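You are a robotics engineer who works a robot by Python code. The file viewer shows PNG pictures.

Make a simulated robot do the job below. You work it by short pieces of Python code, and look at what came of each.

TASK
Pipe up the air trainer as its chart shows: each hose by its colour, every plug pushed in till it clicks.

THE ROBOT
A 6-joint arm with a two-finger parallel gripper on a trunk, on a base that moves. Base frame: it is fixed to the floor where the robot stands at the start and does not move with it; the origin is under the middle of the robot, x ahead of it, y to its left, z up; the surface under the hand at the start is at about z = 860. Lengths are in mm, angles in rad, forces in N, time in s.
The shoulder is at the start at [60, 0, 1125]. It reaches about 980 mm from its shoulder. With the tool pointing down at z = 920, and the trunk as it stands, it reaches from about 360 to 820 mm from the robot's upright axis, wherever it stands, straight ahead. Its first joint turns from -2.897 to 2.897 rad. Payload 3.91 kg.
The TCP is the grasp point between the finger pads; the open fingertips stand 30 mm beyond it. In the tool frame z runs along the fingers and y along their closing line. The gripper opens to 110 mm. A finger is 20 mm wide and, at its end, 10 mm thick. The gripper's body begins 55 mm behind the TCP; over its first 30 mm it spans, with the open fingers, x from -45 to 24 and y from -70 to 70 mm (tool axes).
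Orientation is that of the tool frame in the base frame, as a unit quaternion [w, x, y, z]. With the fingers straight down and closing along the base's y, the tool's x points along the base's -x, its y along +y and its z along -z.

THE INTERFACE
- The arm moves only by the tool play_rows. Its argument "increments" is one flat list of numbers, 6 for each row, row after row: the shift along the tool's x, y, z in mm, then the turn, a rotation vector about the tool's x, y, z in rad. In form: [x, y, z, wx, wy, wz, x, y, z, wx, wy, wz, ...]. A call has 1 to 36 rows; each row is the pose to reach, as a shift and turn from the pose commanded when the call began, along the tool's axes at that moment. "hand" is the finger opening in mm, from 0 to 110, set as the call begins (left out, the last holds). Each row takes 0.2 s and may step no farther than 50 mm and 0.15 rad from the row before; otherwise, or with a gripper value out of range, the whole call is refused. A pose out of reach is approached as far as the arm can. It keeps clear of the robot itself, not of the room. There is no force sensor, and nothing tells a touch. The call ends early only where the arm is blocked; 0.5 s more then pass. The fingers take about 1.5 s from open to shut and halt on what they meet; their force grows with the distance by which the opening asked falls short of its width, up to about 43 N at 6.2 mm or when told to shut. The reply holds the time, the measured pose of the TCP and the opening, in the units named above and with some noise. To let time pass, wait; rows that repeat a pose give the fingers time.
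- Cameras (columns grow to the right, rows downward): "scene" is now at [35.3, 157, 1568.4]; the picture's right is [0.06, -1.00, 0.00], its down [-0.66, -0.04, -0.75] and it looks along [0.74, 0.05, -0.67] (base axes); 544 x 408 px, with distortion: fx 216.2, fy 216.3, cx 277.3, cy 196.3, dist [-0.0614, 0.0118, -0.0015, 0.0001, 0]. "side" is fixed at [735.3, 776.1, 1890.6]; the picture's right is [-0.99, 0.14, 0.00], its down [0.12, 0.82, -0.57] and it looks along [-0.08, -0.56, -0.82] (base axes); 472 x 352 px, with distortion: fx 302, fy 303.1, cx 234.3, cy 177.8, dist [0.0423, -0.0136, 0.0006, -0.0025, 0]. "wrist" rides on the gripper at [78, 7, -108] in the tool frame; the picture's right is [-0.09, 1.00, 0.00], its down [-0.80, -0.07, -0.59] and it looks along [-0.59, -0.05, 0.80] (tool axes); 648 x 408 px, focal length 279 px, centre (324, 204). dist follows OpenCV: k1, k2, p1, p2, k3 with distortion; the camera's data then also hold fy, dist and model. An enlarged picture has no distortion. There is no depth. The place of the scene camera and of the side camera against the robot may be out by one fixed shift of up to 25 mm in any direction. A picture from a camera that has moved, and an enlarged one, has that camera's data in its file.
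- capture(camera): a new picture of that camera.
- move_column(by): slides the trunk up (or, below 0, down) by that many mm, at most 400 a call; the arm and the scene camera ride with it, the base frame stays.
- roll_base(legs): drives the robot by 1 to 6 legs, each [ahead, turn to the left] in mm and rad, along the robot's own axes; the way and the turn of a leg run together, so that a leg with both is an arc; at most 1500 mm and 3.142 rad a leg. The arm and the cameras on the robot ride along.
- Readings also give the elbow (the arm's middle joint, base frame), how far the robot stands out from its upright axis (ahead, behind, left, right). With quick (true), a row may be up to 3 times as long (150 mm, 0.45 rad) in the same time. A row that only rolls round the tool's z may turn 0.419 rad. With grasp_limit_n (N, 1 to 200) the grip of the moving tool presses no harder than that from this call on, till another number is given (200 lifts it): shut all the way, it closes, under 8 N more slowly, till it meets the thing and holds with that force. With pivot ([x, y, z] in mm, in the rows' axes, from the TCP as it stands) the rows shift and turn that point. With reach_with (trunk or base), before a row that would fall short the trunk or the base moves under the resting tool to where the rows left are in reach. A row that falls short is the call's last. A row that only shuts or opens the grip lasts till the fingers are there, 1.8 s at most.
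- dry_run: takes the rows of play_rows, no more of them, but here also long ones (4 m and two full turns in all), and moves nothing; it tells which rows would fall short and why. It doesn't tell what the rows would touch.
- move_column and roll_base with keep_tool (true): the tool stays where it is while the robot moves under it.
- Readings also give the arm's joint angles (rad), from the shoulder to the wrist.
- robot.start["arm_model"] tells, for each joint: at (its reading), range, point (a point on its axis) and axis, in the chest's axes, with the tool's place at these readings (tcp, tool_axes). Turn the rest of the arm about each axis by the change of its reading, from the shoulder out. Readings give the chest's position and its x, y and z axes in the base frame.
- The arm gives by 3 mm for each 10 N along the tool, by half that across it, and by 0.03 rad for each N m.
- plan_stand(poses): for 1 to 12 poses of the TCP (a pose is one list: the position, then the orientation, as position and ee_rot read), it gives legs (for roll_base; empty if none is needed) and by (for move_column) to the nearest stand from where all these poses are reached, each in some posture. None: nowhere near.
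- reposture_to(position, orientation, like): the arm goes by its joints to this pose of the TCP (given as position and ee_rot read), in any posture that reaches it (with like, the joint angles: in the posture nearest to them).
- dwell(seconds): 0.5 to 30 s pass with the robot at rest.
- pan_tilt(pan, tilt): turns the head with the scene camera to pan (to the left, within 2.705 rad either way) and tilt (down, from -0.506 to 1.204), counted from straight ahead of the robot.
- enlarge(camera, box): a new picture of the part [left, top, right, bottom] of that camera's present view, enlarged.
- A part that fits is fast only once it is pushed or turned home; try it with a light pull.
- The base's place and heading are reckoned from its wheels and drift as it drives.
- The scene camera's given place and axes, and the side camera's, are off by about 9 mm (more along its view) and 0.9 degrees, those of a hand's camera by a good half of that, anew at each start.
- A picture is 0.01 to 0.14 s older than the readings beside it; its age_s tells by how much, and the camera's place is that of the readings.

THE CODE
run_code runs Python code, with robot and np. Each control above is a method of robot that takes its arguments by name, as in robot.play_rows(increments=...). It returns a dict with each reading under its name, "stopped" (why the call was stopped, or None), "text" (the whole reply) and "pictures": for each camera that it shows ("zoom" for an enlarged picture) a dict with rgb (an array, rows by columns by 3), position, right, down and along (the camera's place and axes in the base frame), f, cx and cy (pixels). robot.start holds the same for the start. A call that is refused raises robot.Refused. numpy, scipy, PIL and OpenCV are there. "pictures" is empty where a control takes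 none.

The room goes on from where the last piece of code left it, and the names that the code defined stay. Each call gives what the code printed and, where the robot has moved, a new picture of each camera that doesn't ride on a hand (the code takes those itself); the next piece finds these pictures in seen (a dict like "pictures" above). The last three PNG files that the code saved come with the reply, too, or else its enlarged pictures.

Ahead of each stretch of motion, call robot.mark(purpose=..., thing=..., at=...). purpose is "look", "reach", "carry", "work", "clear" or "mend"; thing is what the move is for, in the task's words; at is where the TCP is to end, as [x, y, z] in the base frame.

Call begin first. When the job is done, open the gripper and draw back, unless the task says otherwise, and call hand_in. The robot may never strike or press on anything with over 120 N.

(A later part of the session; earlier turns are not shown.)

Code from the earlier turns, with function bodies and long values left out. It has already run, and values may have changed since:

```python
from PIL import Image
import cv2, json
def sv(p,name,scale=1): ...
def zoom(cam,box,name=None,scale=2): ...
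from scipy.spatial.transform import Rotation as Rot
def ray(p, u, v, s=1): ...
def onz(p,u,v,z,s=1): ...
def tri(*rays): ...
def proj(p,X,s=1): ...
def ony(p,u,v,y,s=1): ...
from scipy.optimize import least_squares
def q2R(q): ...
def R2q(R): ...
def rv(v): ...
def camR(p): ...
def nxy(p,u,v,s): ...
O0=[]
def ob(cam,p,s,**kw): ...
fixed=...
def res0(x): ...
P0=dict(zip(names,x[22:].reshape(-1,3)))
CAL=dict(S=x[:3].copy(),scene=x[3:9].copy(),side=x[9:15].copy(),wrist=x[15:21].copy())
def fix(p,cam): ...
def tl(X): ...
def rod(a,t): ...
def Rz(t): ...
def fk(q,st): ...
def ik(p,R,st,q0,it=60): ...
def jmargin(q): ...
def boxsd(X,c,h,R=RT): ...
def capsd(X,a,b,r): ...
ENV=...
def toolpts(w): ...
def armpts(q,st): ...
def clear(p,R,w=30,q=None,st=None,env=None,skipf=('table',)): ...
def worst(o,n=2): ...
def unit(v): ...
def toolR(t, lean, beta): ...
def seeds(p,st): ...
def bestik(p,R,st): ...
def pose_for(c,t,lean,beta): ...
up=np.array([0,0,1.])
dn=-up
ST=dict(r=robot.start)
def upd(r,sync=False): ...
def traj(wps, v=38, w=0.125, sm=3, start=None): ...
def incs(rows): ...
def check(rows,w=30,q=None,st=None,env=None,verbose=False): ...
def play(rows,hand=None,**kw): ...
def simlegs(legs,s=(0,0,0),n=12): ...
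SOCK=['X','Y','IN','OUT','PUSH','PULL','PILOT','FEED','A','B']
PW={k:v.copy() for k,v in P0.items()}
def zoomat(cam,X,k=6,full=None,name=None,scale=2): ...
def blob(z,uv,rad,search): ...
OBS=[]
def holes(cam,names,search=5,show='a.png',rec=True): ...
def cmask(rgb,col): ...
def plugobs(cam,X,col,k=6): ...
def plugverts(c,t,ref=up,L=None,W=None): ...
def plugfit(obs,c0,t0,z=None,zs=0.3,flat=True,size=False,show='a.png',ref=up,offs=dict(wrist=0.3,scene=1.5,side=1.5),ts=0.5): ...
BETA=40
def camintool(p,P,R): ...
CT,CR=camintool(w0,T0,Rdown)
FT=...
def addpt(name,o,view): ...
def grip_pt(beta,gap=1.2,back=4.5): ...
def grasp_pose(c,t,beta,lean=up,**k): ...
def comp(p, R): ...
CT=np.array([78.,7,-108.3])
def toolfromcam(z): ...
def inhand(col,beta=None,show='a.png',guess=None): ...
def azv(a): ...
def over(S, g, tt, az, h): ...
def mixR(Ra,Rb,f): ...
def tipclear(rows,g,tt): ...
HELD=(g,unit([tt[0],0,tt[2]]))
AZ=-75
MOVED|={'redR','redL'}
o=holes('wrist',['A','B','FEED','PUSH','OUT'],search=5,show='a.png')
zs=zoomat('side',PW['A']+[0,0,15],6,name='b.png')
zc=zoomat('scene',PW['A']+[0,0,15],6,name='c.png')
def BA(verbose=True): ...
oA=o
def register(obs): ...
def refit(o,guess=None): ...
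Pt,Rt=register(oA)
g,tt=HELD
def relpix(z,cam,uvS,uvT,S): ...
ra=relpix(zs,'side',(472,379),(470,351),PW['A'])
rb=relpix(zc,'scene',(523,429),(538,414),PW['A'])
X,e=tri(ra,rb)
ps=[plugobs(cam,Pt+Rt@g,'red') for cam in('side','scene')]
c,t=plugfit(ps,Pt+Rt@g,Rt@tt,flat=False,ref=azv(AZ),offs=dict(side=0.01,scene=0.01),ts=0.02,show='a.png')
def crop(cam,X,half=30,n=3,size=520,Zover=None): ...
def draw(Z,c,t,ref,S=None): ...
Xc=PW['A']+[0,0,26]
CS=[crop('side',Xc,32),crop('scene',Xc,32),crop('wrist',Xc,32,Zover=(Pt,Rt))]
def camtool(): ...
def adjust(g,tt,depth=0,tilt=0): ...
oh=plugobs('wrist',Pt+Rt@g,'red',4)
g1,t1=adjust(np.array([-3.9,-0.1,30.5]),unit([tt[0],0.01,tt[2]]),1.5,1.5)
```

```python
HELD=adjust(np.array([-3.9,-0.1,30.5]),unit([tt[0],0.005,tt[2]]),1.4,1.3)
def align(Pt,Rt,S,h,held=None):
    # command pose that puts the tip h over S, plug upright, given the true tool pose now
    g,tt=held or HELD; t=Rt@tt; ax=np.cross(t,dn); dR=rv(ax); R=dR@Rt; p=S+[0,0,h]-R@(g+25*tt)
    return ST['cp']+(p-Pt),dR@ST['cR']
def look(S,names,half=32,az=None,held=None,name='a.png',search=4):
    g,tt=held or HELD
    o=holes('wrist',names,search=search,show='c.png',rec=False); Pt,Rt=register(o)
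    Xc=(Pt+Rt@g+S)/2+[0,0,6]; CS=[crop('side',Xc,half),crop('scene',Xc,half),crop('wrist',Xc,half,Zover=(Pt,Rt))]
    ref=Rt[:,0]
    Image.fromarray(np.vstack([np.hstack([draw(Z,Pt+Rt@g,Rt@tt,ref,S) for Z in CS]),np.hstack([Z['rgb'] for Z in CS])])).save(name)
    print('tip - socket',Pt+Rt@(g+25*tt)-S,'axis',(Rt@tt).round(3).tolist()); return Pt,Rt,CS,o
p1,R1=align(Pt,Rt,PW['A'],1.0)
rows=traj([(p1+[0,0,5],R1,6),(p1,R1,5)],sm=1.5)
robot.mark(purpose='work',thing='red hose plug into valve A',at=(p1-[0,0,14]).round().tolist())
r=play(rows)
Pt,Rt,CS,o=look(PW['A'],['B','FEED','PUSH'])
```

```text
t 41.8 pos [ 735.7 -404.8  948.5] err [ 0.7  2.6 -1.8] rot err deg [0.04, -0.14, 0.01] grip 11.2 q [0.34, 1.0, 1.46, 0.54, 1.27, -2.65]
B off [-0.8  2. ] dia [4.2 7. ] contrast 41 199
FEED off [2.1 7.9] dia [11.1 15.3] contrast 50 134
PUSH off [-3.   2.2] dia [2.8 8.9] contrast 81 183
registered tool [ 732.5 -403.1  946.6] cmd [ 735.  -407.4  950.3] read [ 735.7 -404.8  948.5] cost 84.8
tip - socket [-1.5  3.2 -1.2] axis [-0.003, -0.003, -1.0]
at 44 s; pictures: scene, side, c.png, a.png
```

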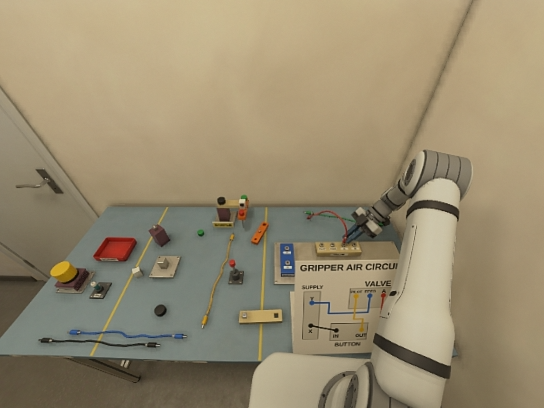

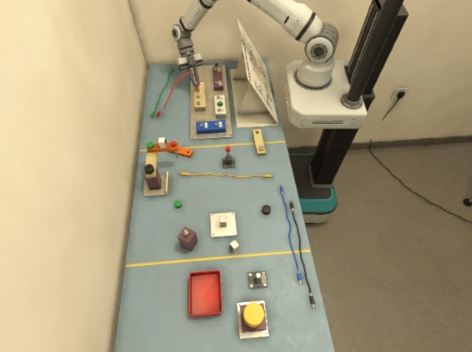

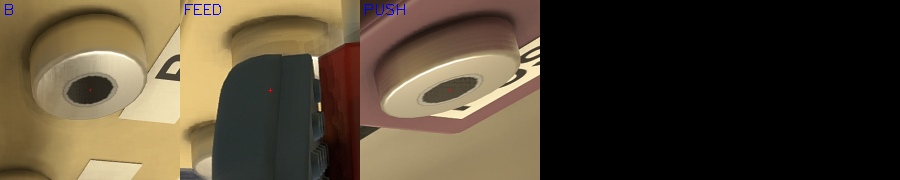

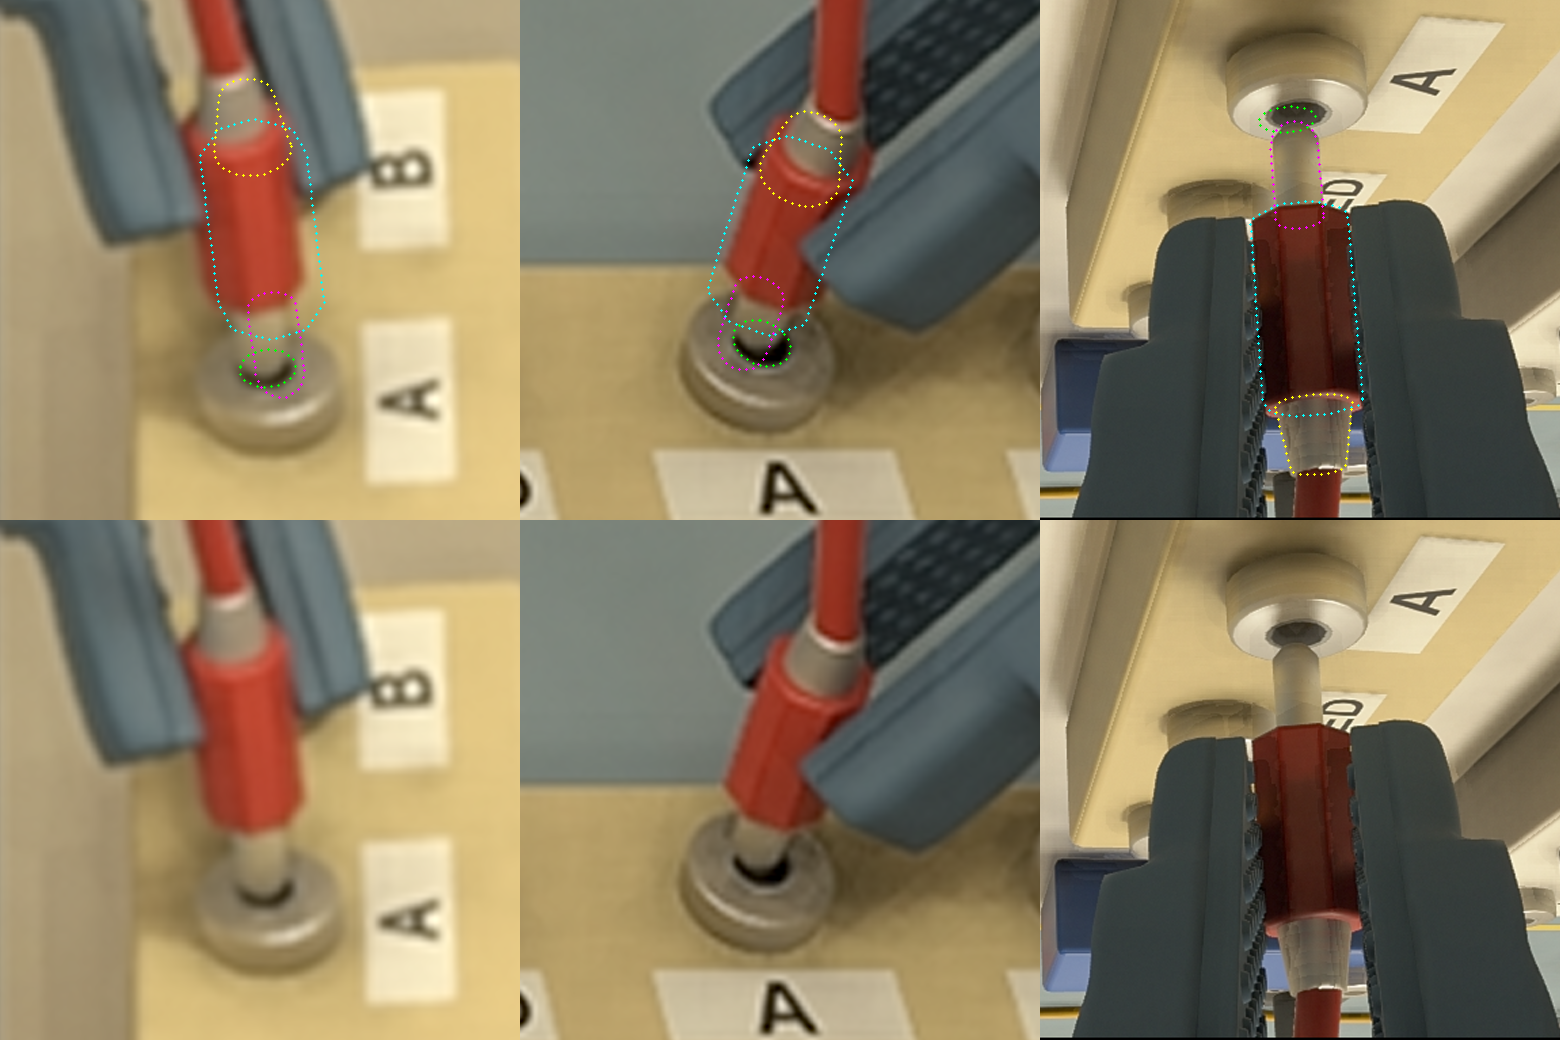

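```python
o=[a for a in o if a['name']!='FEED']; Pt,Rt=register(o); g,tt=HELD
print('tip - socket',Pt+Rt@(g+25*tt)-PW['A'])
def comply(R,F):
    # command overtravel that gives a plain downward force F
    f=R.T@(dn*F); return R@(f*np.array([0.15,0.15,0.3]))
h=(Pt+Rt@(g+25*tt)-PW['A'])[2]
seat=ST['cp']+[0,0,-(h+13)]; R1=ST['cR'].copy()
rows=traj([(seat,R1,4),(seat+comply(R1,14),R1,2.5)],sm=1)
r=play(rows)
Pt,Rt,CS,o=look(PW['A'],['B','PUSH'])
```

```text
registered tool [ 734.3 -405.9  948.6] cmd [ 735.  -407.4  950.3] read [ 735.7 -404.8  948.5] cost 1.6
tip - socket [0.9 0.6 0.9]
t 47.8 pos [ 734.1 -407.2  935.1] err [-0.6 -0.8  2. ] rot err deg [0.06, -0.29, -0.05] grip 11.2 q [0.35, 1.03, 1.45, 0.55, 1.25, -2.66]
B off [1.1 0.1] dia [3.5 7.1] contrast 50 181
PUSH off [0.6 0.2] dia [2.3 8.8] contrast 85 157
registered tool [ 733.8 -407.1  934.1] cmd [ 734.7 -406.4  933.1] read [ 734.1 -407.2  935.1] cost 1.4
tip - socket [  0.5  -0.4 -13.6] axis [0.005, 0.004, -1.0]
at 49 s; pictures: scene, side, c.png, a.png
```

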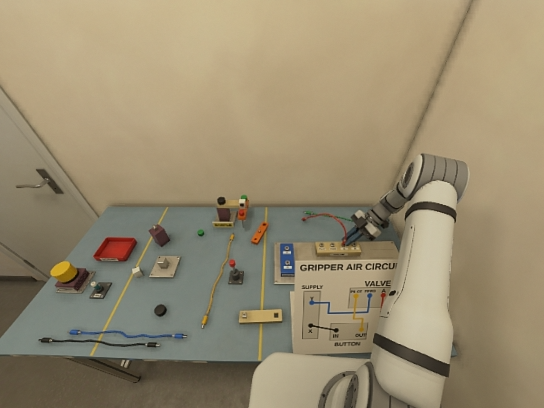

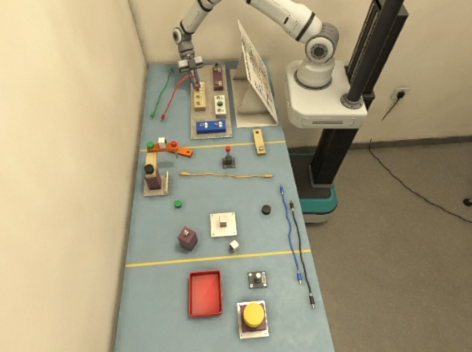

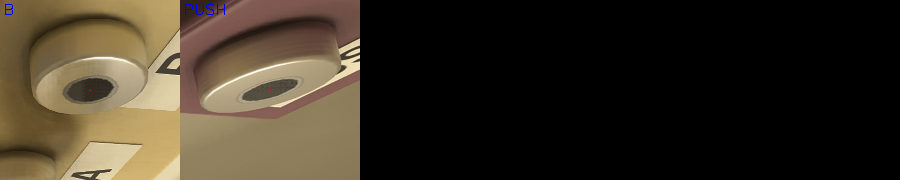

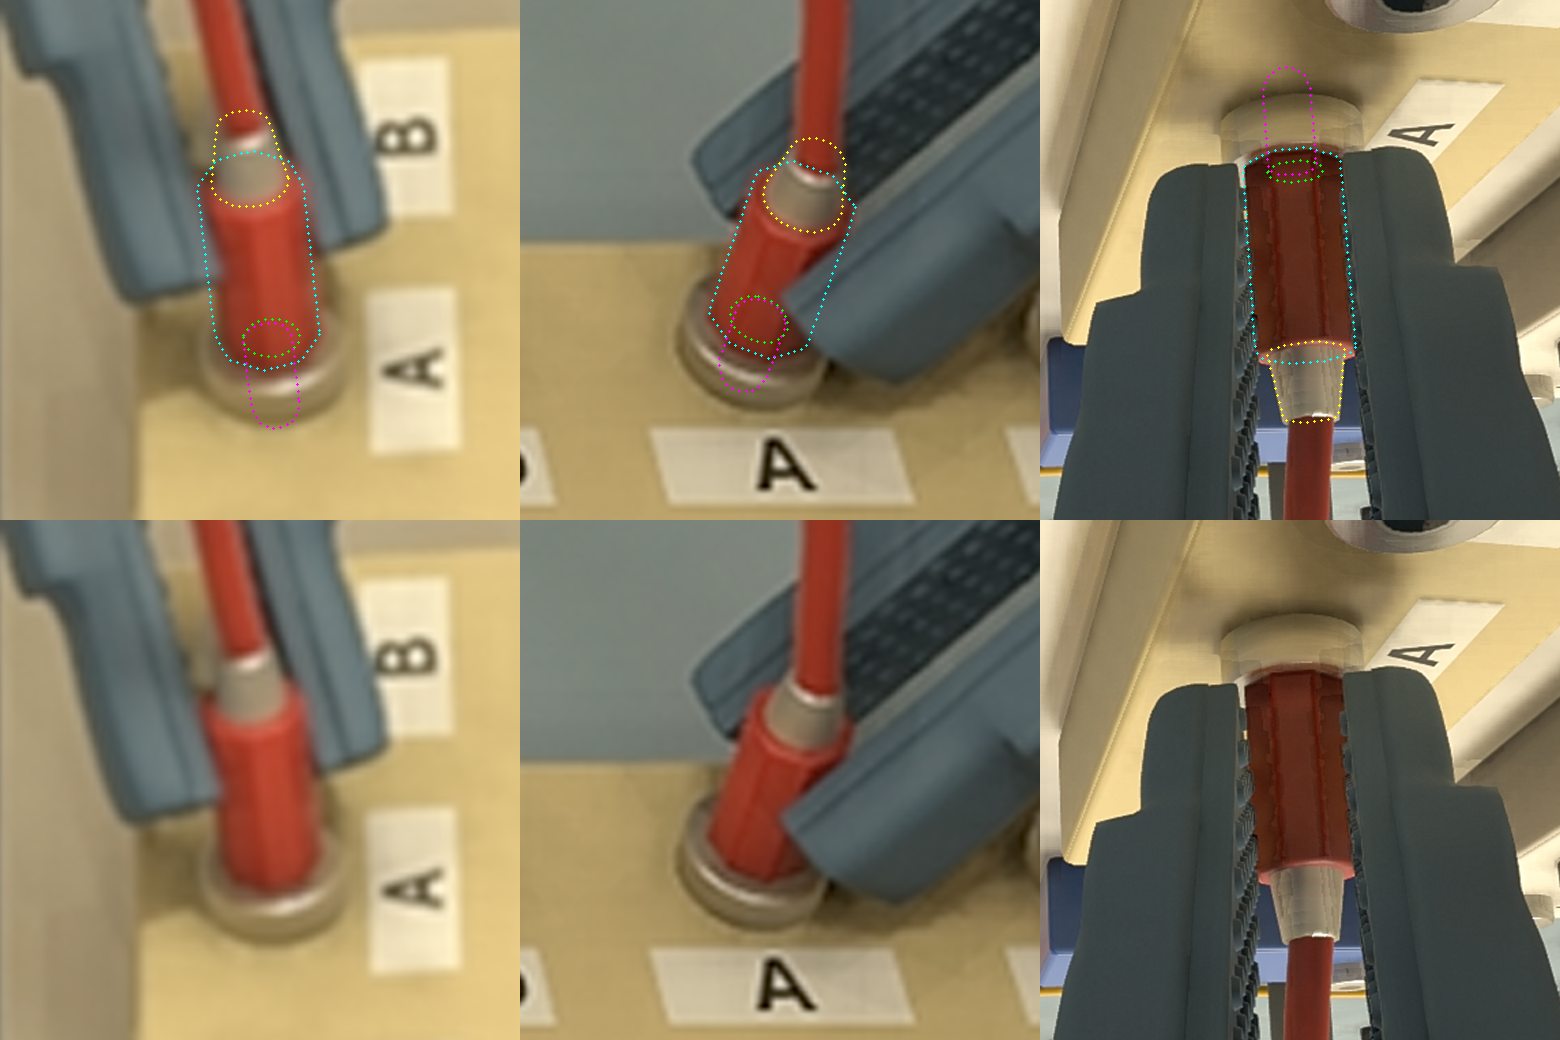

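```python
Pseat=Pt.copy()
neutral=seat+[-0.2,-0.2,-0.6]
robot.mark(purpose='work',thing='red hose plug in valve A, light pull',at=(neutral+[0,0,3]).round().tolist())
rows=traj([(neutral-comply(R1,11),R1,3)],sm=1)
r=play(rows)
Pt,Rt,CS,o=look(PW['A'],['B','PUSH']); print('rise',Pt-Pseat)
```

```text
t 50.4 pos [ 734.2 -406.9  935.2] err [-0.8  1.5 -3.2] rot err deg [-0.27, 0.05, 0.09] grip 11.2 q [0.34, 1.03, 1.46, 0.54, 1.25, -2.66]
B off [-0.4  0.8] dia [3.6 7.1] contrast 51 191
PUSH off [-1.   0.7] dia [2.3 8.8] contrast 87 164
registered tool [ 733.9 -406.4  934. ] cmd [ 735.  -408.4  938.4] read [ 734.2 -406.9  935.2] cost 0.2
tip - socket [  0.3  -0.2 -13.8] axis [-0.0, -0.006, -1.0]
rise [ 0.1  0.7 -0.1]
at 52 s; pictures: scene, side, c.png, a.png
```

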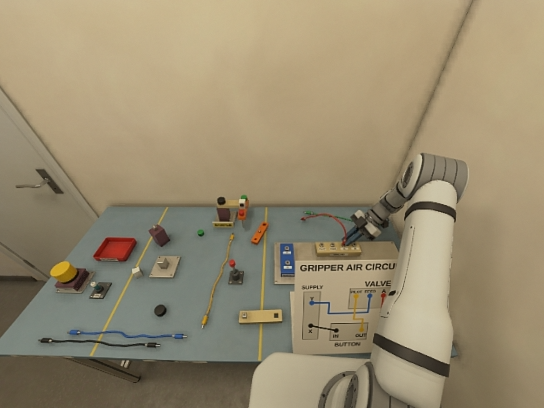

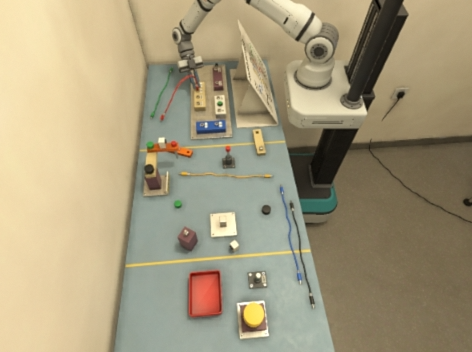

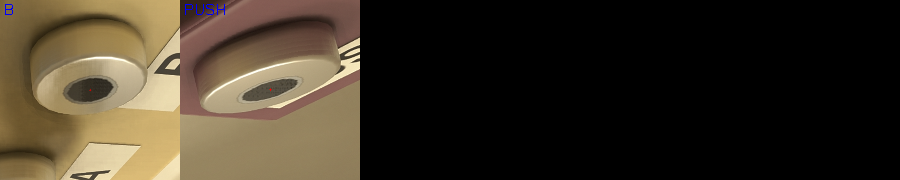

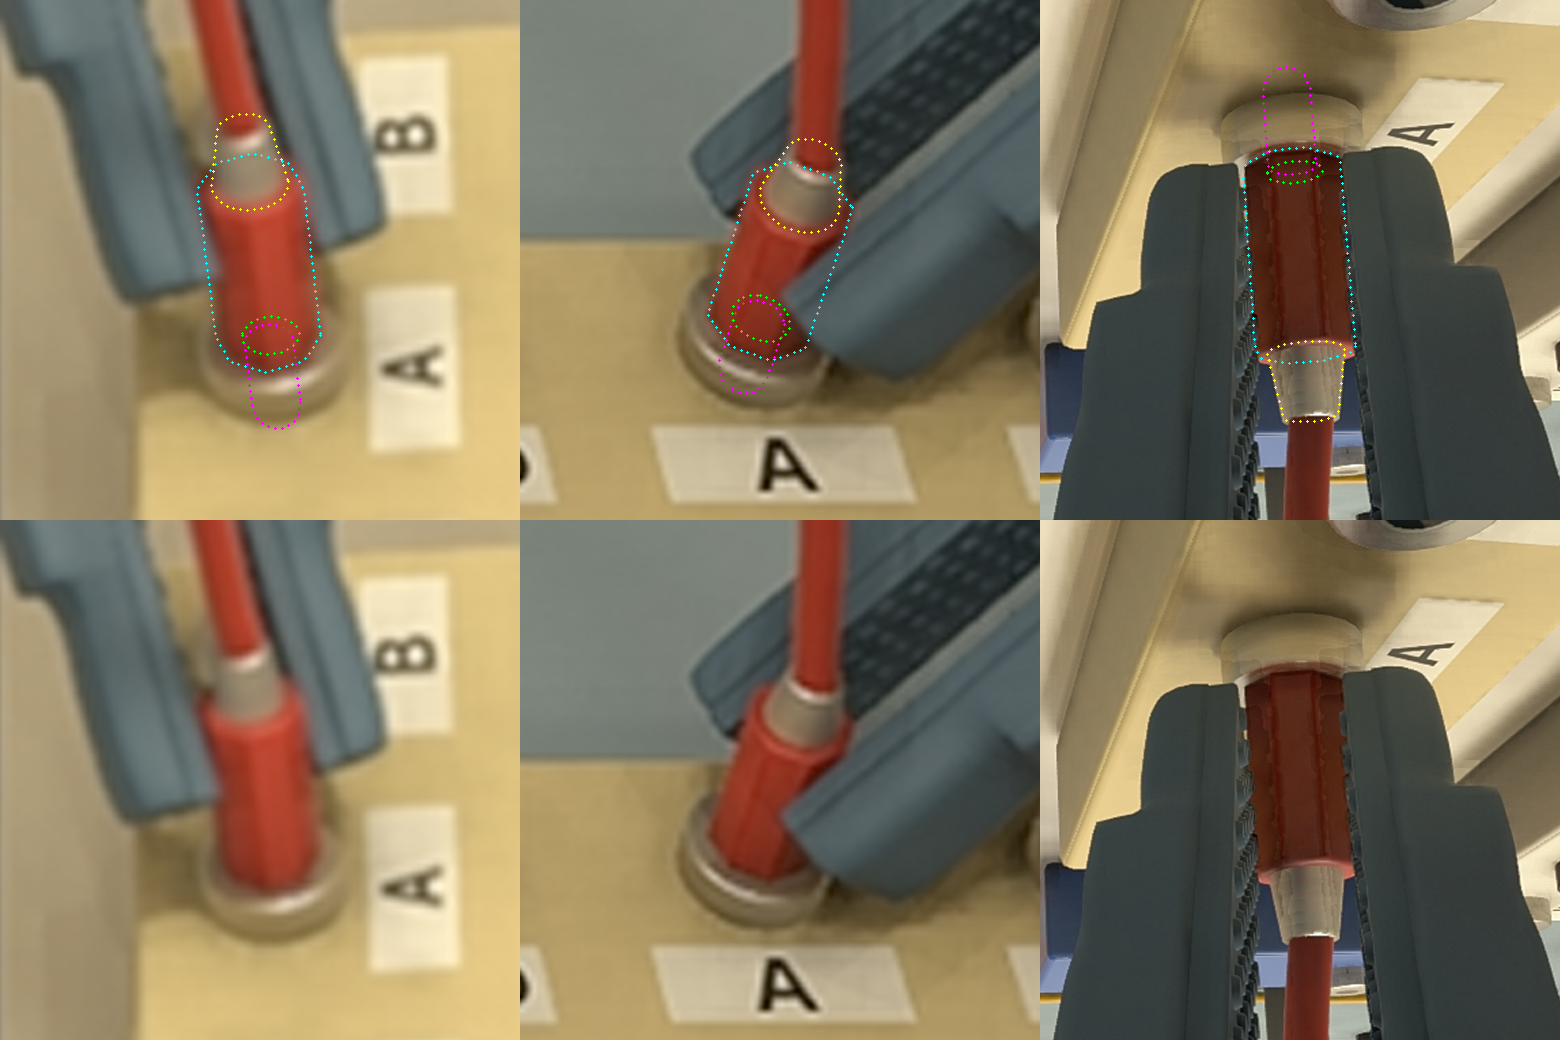

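```python
zs=zoom('side',[140,55,230,135],'a.png')
zc=zoom('scene',[285,195,376,263],'b.png')
w=robot.capture(camera='wrist')['pictures']['wrist']; sv(w,'c.png',2)
```

```text
at 55 s; pictures: a.png, b.png, c.png
```

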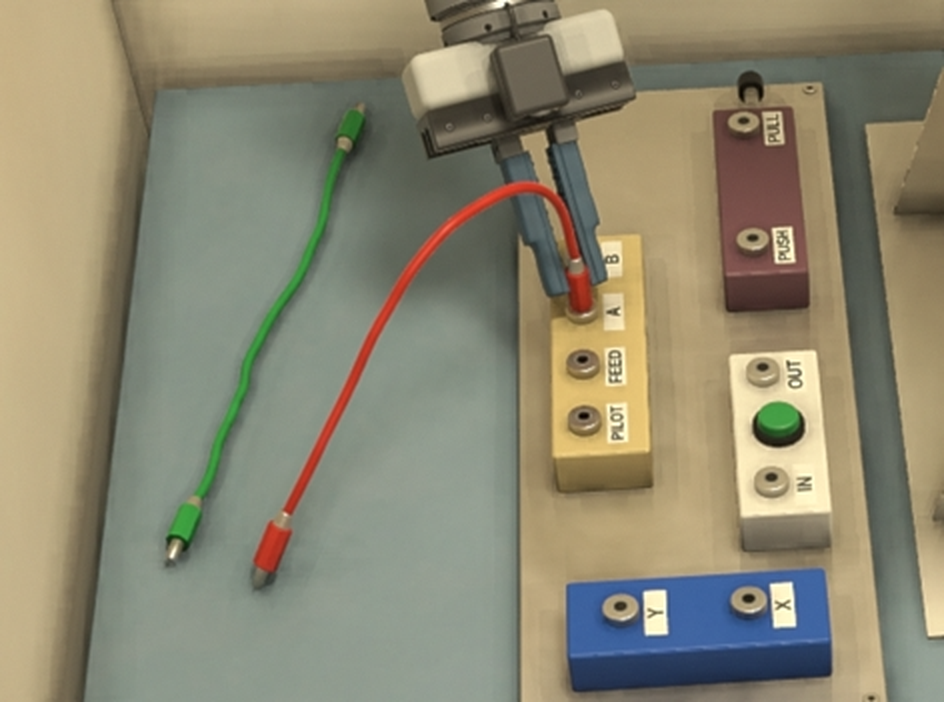

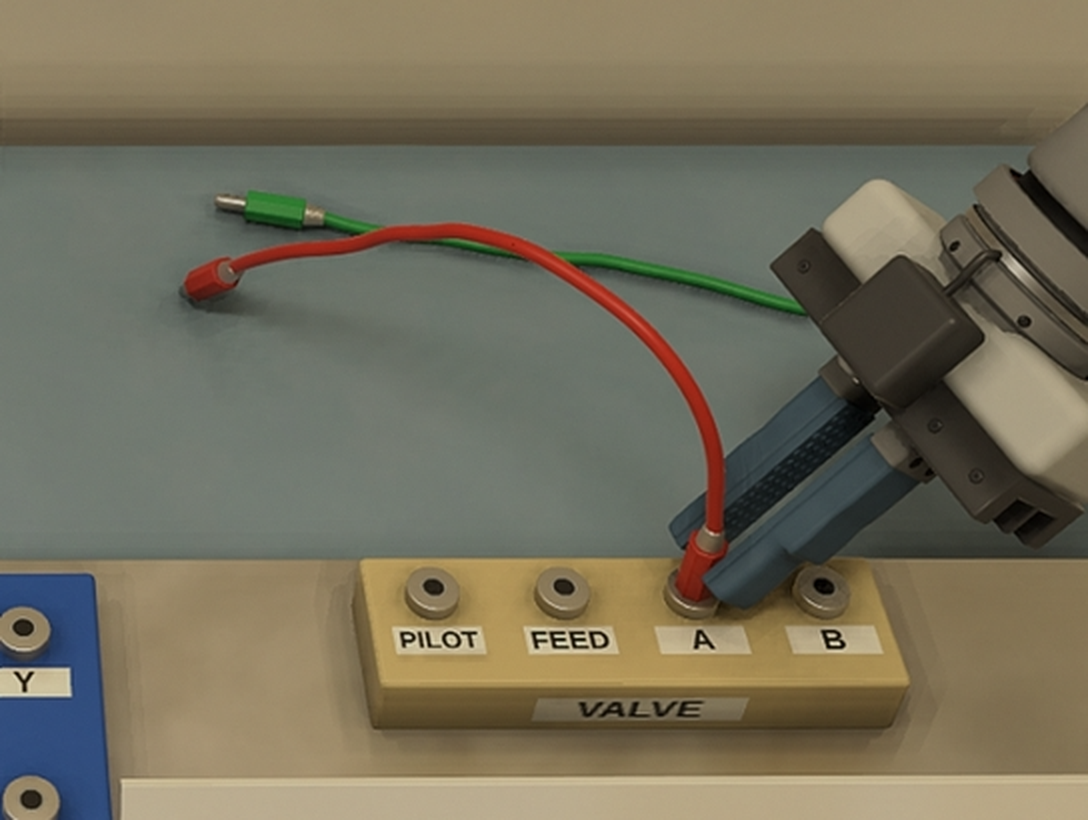

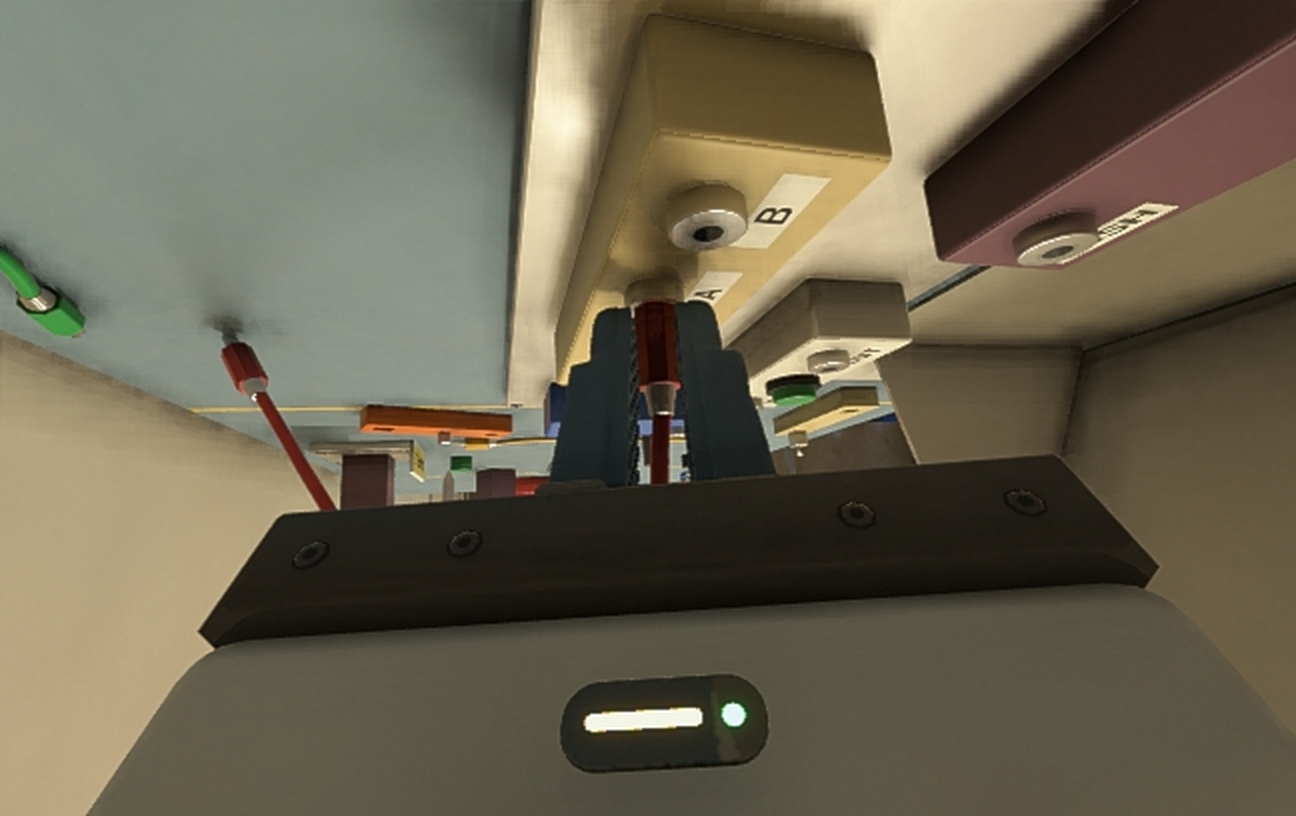

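```python
ZS=fix(zs,'side');ZC=fix(zc,'scene')
cB,e=tri(ray(ZS,273,544,2),ray(ZC,211,279,2)); cC,e2=tri(ray(ZS,300,490,2),ray(ZC,270,254,2)); print(cB,e,cC,e2)
def freeplug(col,c0,t0,cams=('side','scene'),show='a.png',k=6):
    po=[plugobs(cam,c0,col,k if cam=='wrist' else 6) for cam in cams]
    c,t=plugfit(po,c0,t0,flat=False,offs=dict(wrist=0.6,scene=0.5,side=0.5),show=show)
    print('azimuth %.0f slope %.0f tip z %.1f'%(np.degrees(np.arctan2(t[1],t[0])),np.degrees(np.arcsin(-t[2])),(c+22*t)[2]-3)); return c,t
c,t=freeplug('red',cB,cB-cC,('side','scene','wrist'))
def cloud(col,lo=(560,-680,860),hi=(1020,-60,1110),boxes=None,step=3):
    boxes=boxes or dict(side=[135,35,250,150],scene=[255,175,400,283])
    g=np.mgrid[lo[0]:hi[0]:step,lo[1]:hi[1]:step,lo[2]:hi[2]:step].reshape(3,-1).T.astype(float)
    for cam,b in boxes.items():
        z=zoom(cam,b); m=cmask(z['rgb'],col); px=np.round(proj(fix(z,cam),g)).astype(int); H,W=m.shape
        ok=(px[:,0]>=0)&(px[:,0]<W)&(px[:,1]>=0)&(px[:,1]<H); g=g[ok]; px=px[ok]; g=g[m[px[:,1],px[:,0]]]
    return g
def thin(g,d=18):
    out=[]; g=g.copy()
    while len(g):
        i=np.argmin(g[:,0]); m=np.linalg.norm(g-g[i],axis=1)<d; out.append((g[m].mean(0).round().tolist(),int(m.sum()))); g=g[~m]
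    return out
gr=cloud('red'); print(thin(gr))
```

```text
[ 900.9 -250.4  878.2] [0.4, 0.4] [ 884.9 -266.6  903.1] [3.7, 3.7]
plug c [ 897.6 -249.9  879.6] t [0.48, 0.477, -0.737] L,W 24.0 12.0 cost 109 offs [ 0.9 -0.9 -0.8 -0.2 -0.8 -0.7]
azimuth 45 slope 47 tip z 860.4
[([728.0, -384.0, 910.0], 107), ([726.0, -380.0, 926.0], 19), ([728.0, -207.0, 1062.0], 41), ([730.0, -384.0, 945.0], 25), ([732.0, -380.0, 966.0], 24), ([730.0, -239.0, 1071.0], 32), ([728.0, -221.0, 1068.0], 2), ([735.0, -374.0, 983.0], 20), ([738.0, -265.0, 1070.0], 15), ([747.0, -366.0, 996.0], 39), ([748.0, -283.0, 1060.0], 24), ([756.0, -356.0, 1005.0], 50), ([764.0, -342.0, 1014.0], 54), ([762.0, -300.0, 1045.0], 54), ([767.0, -365.0, 991.0], 32), ([767.0, -324.0, 1026.0], 36), ([772.0, -354.0, 999.0], 56), ([772.0, -309.0, 1032.0], 39), ([776.0, -300.0, 1033.0], 4), ([781.0, -340.0, 1006.0], 78), ([784.0, -365.0, 982.0], 40), ([783.0, -322.0, 1017.0], 53), ([787.0, -310.0, 1020.0], 25), ([790.0, -353.0, 989.0], 56), ([798.0, -373.0, 964.0], 41), ([796.0, -338.0, 995.0], 55), ([797.0, -320.0, 1006.0], 57), ([801.0, -360.0, 973.0], 58), ([801.0, -308.0, 1007.0], 19), ([809.0, -381.0, 948.0], 60), ([806.0, -345.0, 981.0], 15), ([811.0, -368.0, 958.0], 22), ([810.0, -323.0, 992.0], 23), ([811.0, -310.0, 995.0], 28), ([817.0, -393.0, 929.0], 58), ([812.0, -356.0, 968.0], 1), ([819.0, -380.0, 940.0], 11), ([821.0, -305.0, 984.0], 41), ([826.0, -405.0, 910.0], 49), ([830.0, -63.0, 867.0], 31), ([826.0, -390.0, 923.0], 4), ([833.0, -415.0, 891.0], 42), ([831.0, -302.0, 972.0], 29), ([837.0, -296.0, 964.0], 10), ([842.0, -426.0, 871.0], 35), ([845.0, -67.0, 897.0], 169), ([844.0, -294.0, 952.0], 16), ([847.0, -72.0, 880.0], 213), ([849.0, -66.0, 865.0], 75), ([846.0, -433.0, 860.0], 5), ([853.0, -67.0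, 910.0], 50), ([854.0, -287.0, 939.0], 36), ([857.0, -78.0, 895.0], 147), ([860.0, -68.0, 875.0], 216), ([864.0, -67.0, 896.0], 129), ([867.0, -76.0, 867.0], 109), ([863.0, -281.0, 927.0], 27), ([870.0, -81.0, 881.0], 98), ([870.0, -272.0, 920.0], 20), ([877.0, -71.0, 875.0], 285), ([875.0, -69.0, 892.0], 25), ([879.0, -269.0, 907.0], 21), ([884.0, -83.0, 866.0], 104), ([887.0, -263.0, 895.0], 24), ([890.0, -69.0, 867.0], 73), ([890.0, -247.0, 886.0], 84), ([887.0, -70.0, 880.0], 11), ([897.0, -254.0, 876.0], 31), ([899.0, -247.0, 874.0], 30), ([899.0, -69.0, 866.0], 14), ([901.0, -75.0, 860.0], 7), ([905.0, -260.0, 863.0], 1)]
at 62 s; pictures: a.png
```

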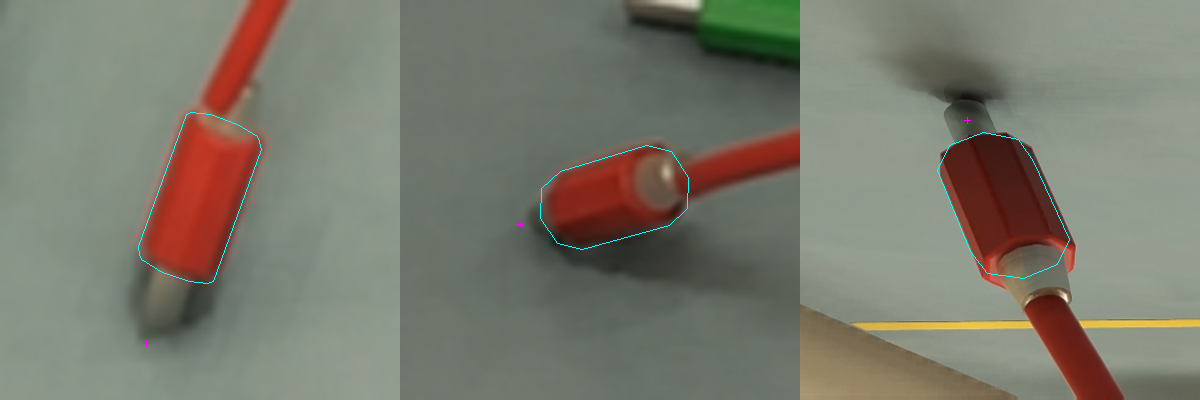

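```python
def RT_(az,tau):
    l=azv(az); a=np.radians(tau); z=np.cos(a)*dn-np.sin(a)*l; x=np.sin(a)*dn+np.cos(a)*l
    return np.array([x,np.cross(z,x),z]).T
def chain(P,r=3):
    P=np.array(P,float); return lambda X:np.min([capsd(X,P[i],P[i+1],r) for i in range(len(P)-1)],0)
def plugat(n): S=PW[n].copy(); return lambda X:capsd(X,S+[0,0,4],S+[0,0,25],6.5)
def tdir(az,s): return azv(az)*np.cos(np.radians(s))+dn*np.sin(np.radians(s))
ENV['pA']=plugat('A')
ENV['hred']=chain([[728,-385,935],[732,-380,966],[747,-366,996],[781,-340,1008],[811,-312,995],[844,-292,952],[880,-268,905]])
GP=np.array([-2.6,0,28.6]); TT=np.array([np.sin(np.radians(40)),0,np.cos(np.radians(40))])
def gpose(c,t,lean=up,g=None):
    R=toolR(t,lean,40); return np.array(c)-R@(GP if g is None else g),R
cF=np.array([898,-250,879.]); tF=tdir(40,49)
pG,RG=gpose(cF,tF); pre=pG-42*RG[:,2]
R1=ST['cR'].copy()
wps=[(neutral,R1,2.0),(neutral-42*R1[:,2],R1,20),(np.array([745,-455,1030.]),RT_(255,25)),(np.array([770,-400,1070.]),RT_(200,5)),(np.array([830,-320,1070.]),RT_(135,0)),(np.array([885,-262,1020.]),RT_(75,0)),(pre,RG,25)]
rows=traj(wps,w=0.145); q=check(rows,28); q=check(rows[5:],28,q=check(rows[:5],28))
print(pG,pre,worst(clear(pG,RG,28,q,ST['st']),5))
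d=robot.dry_run(increments=incs(rows[:36])); print(d['text'])
```

```text
rows 37 joint margin 0.35 max dq 0.24 q end [-0.14, 1.03, 1.23, 0.01, 0.87, 2.43] [('pA', (7, 1)), ('valve', (9, 0)), ('hred', (13, 0)), ('wallB', (17, 36))]
rows 5 joint margin 0.35 max dq 0.04 q end [0.38, 0.98, 1.43, 0.52, 1.29, -2.6] [('pA', (7, 1)), ('valve', (9, 0)), ('hred', (13, 0)), ('plate', (42, 0))]
rows 32 joint margin 0.47 max dq 0.24 q end [-0.14, 1.03, 1.23, 0.01, 0.87, 2.43] [('wallB', (17, 31)), ('hred', (25, 31)), ('pA', (42, 0)), ('wallR', (49, 0))]
[ 899.6 -248.6  907.6] [ 899.  -249.1  949.6] [('wallB', 17), ('hred', 20), ('plate', 101), ('table', 103), ('supply', 114)]
would fall short: row 28, 29, 30, 31, 32, 33, 34, 35, 36 (row 28: joint 6 at its end (1 is at the shoulder); short by 4.0 mm and 2.199 rad; another posture of the arm reaches the last pose; with reach_with the robot looks for a place from which the rows are in reach)
at 65 s; pictures: scene, side
```

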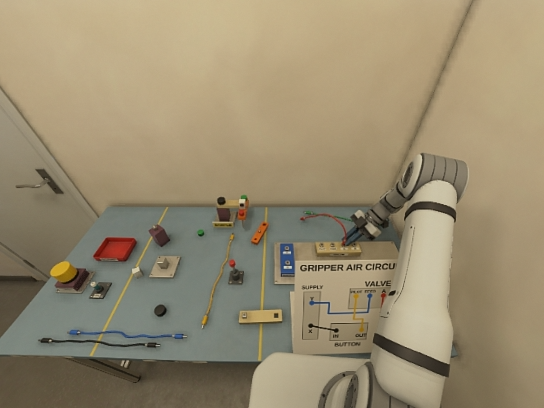

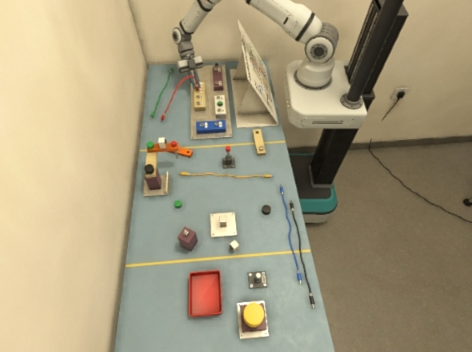

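```python
def incs(rows):
    o=[]; prev=np.zeros(3)
    for p,R in rows:
        v=Rot.from_matrix(ST['cR'].T@R).as_rotvec(); n=np.linalg.norm(v)
        if n>1e-6:
            v2=v-2*np.pi*v/n
            if np.linalg.norm(v2-prev)<np.linalg.norm(v-prev): v=v2
        prev=v; o+=list(ST['cR'].T@(p-ST['cp']))+list(v)
    return [float(a) for a in o]
def leanroll(t,deg):
    l=unit(up-(up@t)*t); return rod(t,np.radians(-deg))@l
print(leanroll(tF,0).round(2).tolist(),leanroll(tF,10).round(2).tolist())
pG,RG=gpose(cF,tF,leanroll(tF,10)); pre=pG-42*RG[:,2]
rowsA=traj([(neutral,R1,2.0),(neutral-42*R1[:,2],R1,20)],sm=1.5)
wps=[(np.array([745,-455,1030.]),RT_(255,25)),(np.array([770,-400,1070.]),RT_(200,5)),(np.array([830,-320,1070.]),RT_(135,0)),(np.array([880,-262,1020.]),RT_(80,0)),(pre,RG,25)]
rows=traj([(neutral,R1,2.0),(neutral-42*R1[:,2],R1,20)]+wps,w=0.145); q=check(rows,28)
print(pG,pre,worst(clear(pG,RG,28,q,ST['st']),5))
I=np.array(incs(rows)).reshape(-1,6); print(np.linalg.norm(np.diff(I[:,3:],axis=0),axis=1).round(3).tolist())
d=robot.dry_run(increments=incs(rows[:36])); print(d['text'])
```

```text
[0.58, 0.49, 0.66] [0.46, 0.61, 0.65]
rows 37 joint margin 0.35 max dq 0.23 q end [-0.18, 0.98, 1.34, -0.11, 0.74, 2.42] [('pA', (7, 1)), ('valve', (9, 1)), ('hred', (13, 0)), ('wallB', (40, 36))]
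[ 897.2 -246.1  907.4] [ 893.3 -243.2  949.2] [('hred', 20), ('wallB', 36), ('table', 97), ('plate', 98), ('supply', 101)]
[0.0, 0.0, 0.007, 0.046, 0.089, 0.13, 0.141, 0.14, 0.139, 0.14, 0.142, 0.142, 0.142, 0.142, 0.141, 0.141, 0.142, 0.145, 0.145, 0.145, 0.146, 0.146, 0.147, 0.148, 0.15, 0.151, 0.153, 0.154, 0.157, 0.162, 0.172, 0.185, 0.196, 0.162, 0.103, 0.04]
every row is in reach
at 67 s; pictures: scene, side
```

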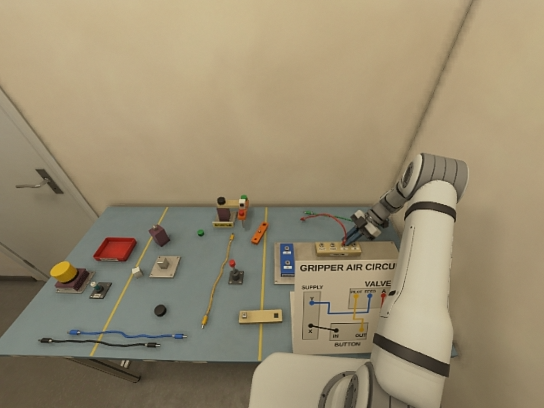

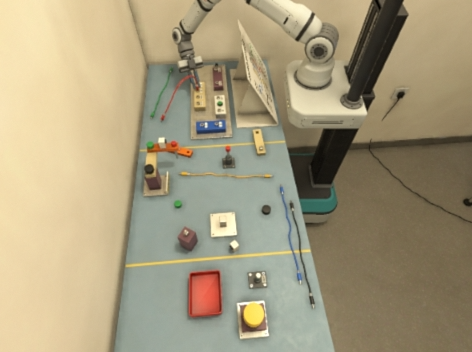

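```python
rows=traj([(neutral,R1,1.5),(neutral-42*R1[:,2],R1,20),(np.array([745,-455,1030.]),RT_(255,25)),(np.array([775,-390,1070.]),RT_(195,3))],w=0.14,sm=2); q=check(rows,28)
robot.mark(purpose='clear',thing='red hose plug in valve A',at=[775,-390,1070])
r=play(rows,hand=28)
w=robot.capture(camera='wrist')['pictures']['wrist']; sv(w,'b.png',2)
zc=zoom('scene',[285,195,376,263],'c.png')
c,t=freeplug('red',cF,tF,('side','scene','wrist'))
```

```text
rows 19 joint margin 0.35 max dq 0.22 q end [0.12, 0.6, 1.69, 0.04, 0.8, -0.55] [('pA', (7, 1)), ('valve', (8, 1)), ('hred', (13, 0)), ('plate', (41, 1))]
t 72.2 pos [ 775.3 -389.  1068.5] err [ 0.3  1.  -1.5] rot err deg [-0.02, -0.24, 0.17] grip 27.9 q [0.11, 0.6, 1.7, 0.04, 0.79, -0.55]
plug c [ 891.1 -251.3  879. ] t [0.341, 0.937, 0.074] L,W 24.0 12.0 cost 1194 offs [-1.2 -0.4 -0.9 -1.4 -0.1 -3.9]
azimuth 70 slope -4 tip z 877.6
at 74 s; pictures: scene, side, b.png, c.png, a.png
```

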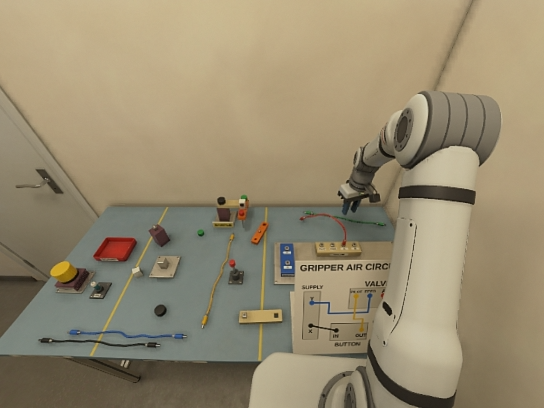

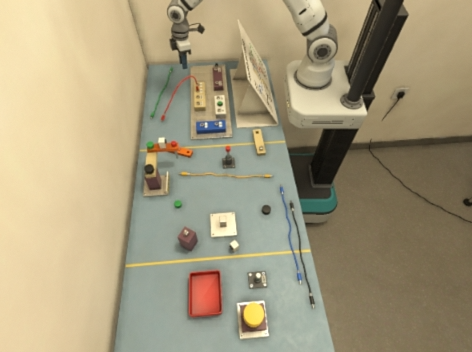

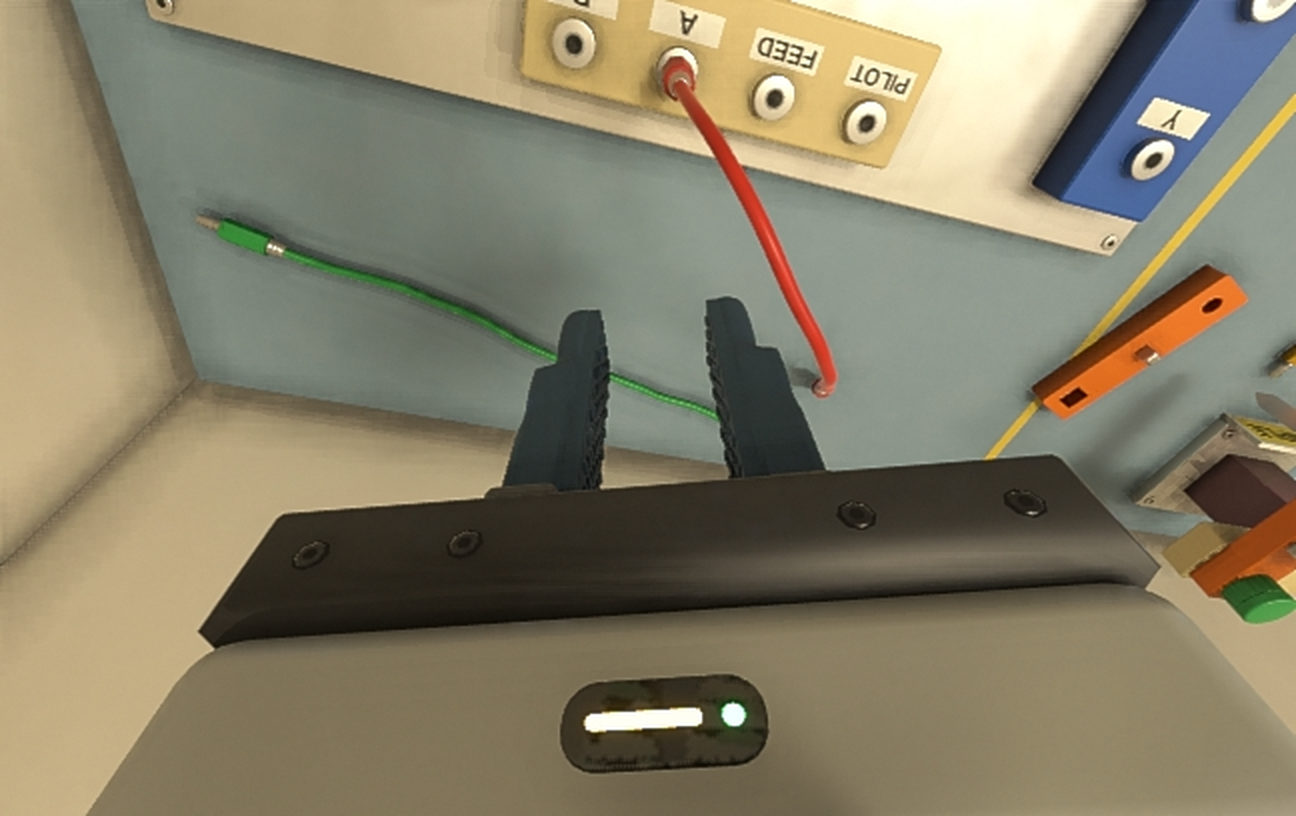

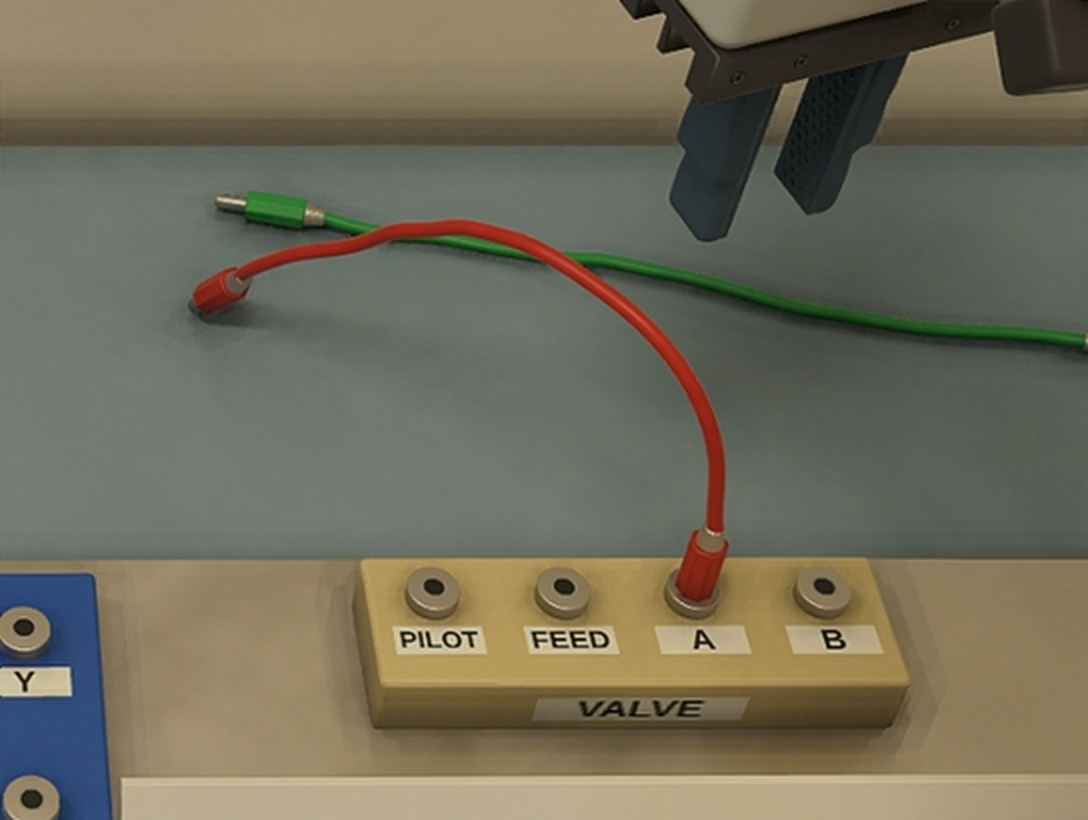

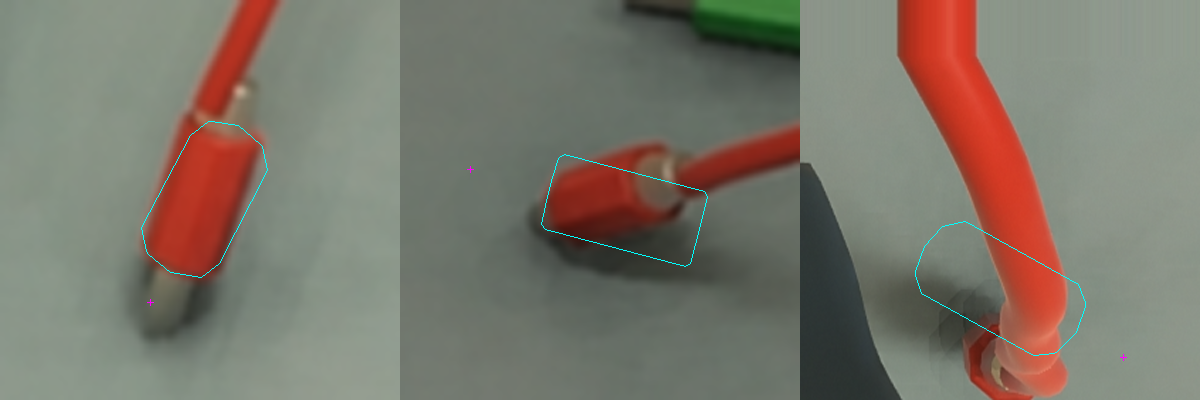

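```python
tiles=[]
for i in range(5):
    a=crop('side',cF,45,n=1,size=300); b=crop('scene',cF,45,n=1,size=300)
    tiles.append(np.vstack([a['rgb'],b['rgb']])); rr=robot.capture(camera='side'); print(rr['taken'],rr['text'])
Image.fromarray(np.hstack(tiles)).save('b.png')
c,t=freeplug('red',cF,tF,('side','scene'))
```

```text
taken
 taken
 taken
 taken
 taken
plug c [ 900.2 -250.2  875. ] t [0.538, 0.059, -0.841] L,W 24.0 12.0 cost 22 offs [-0.5 -0.6 -0.4  0.7]
azimuth 6 slope 57 tip z 853.5
at 79 s; pictures: b.png, a.png
```

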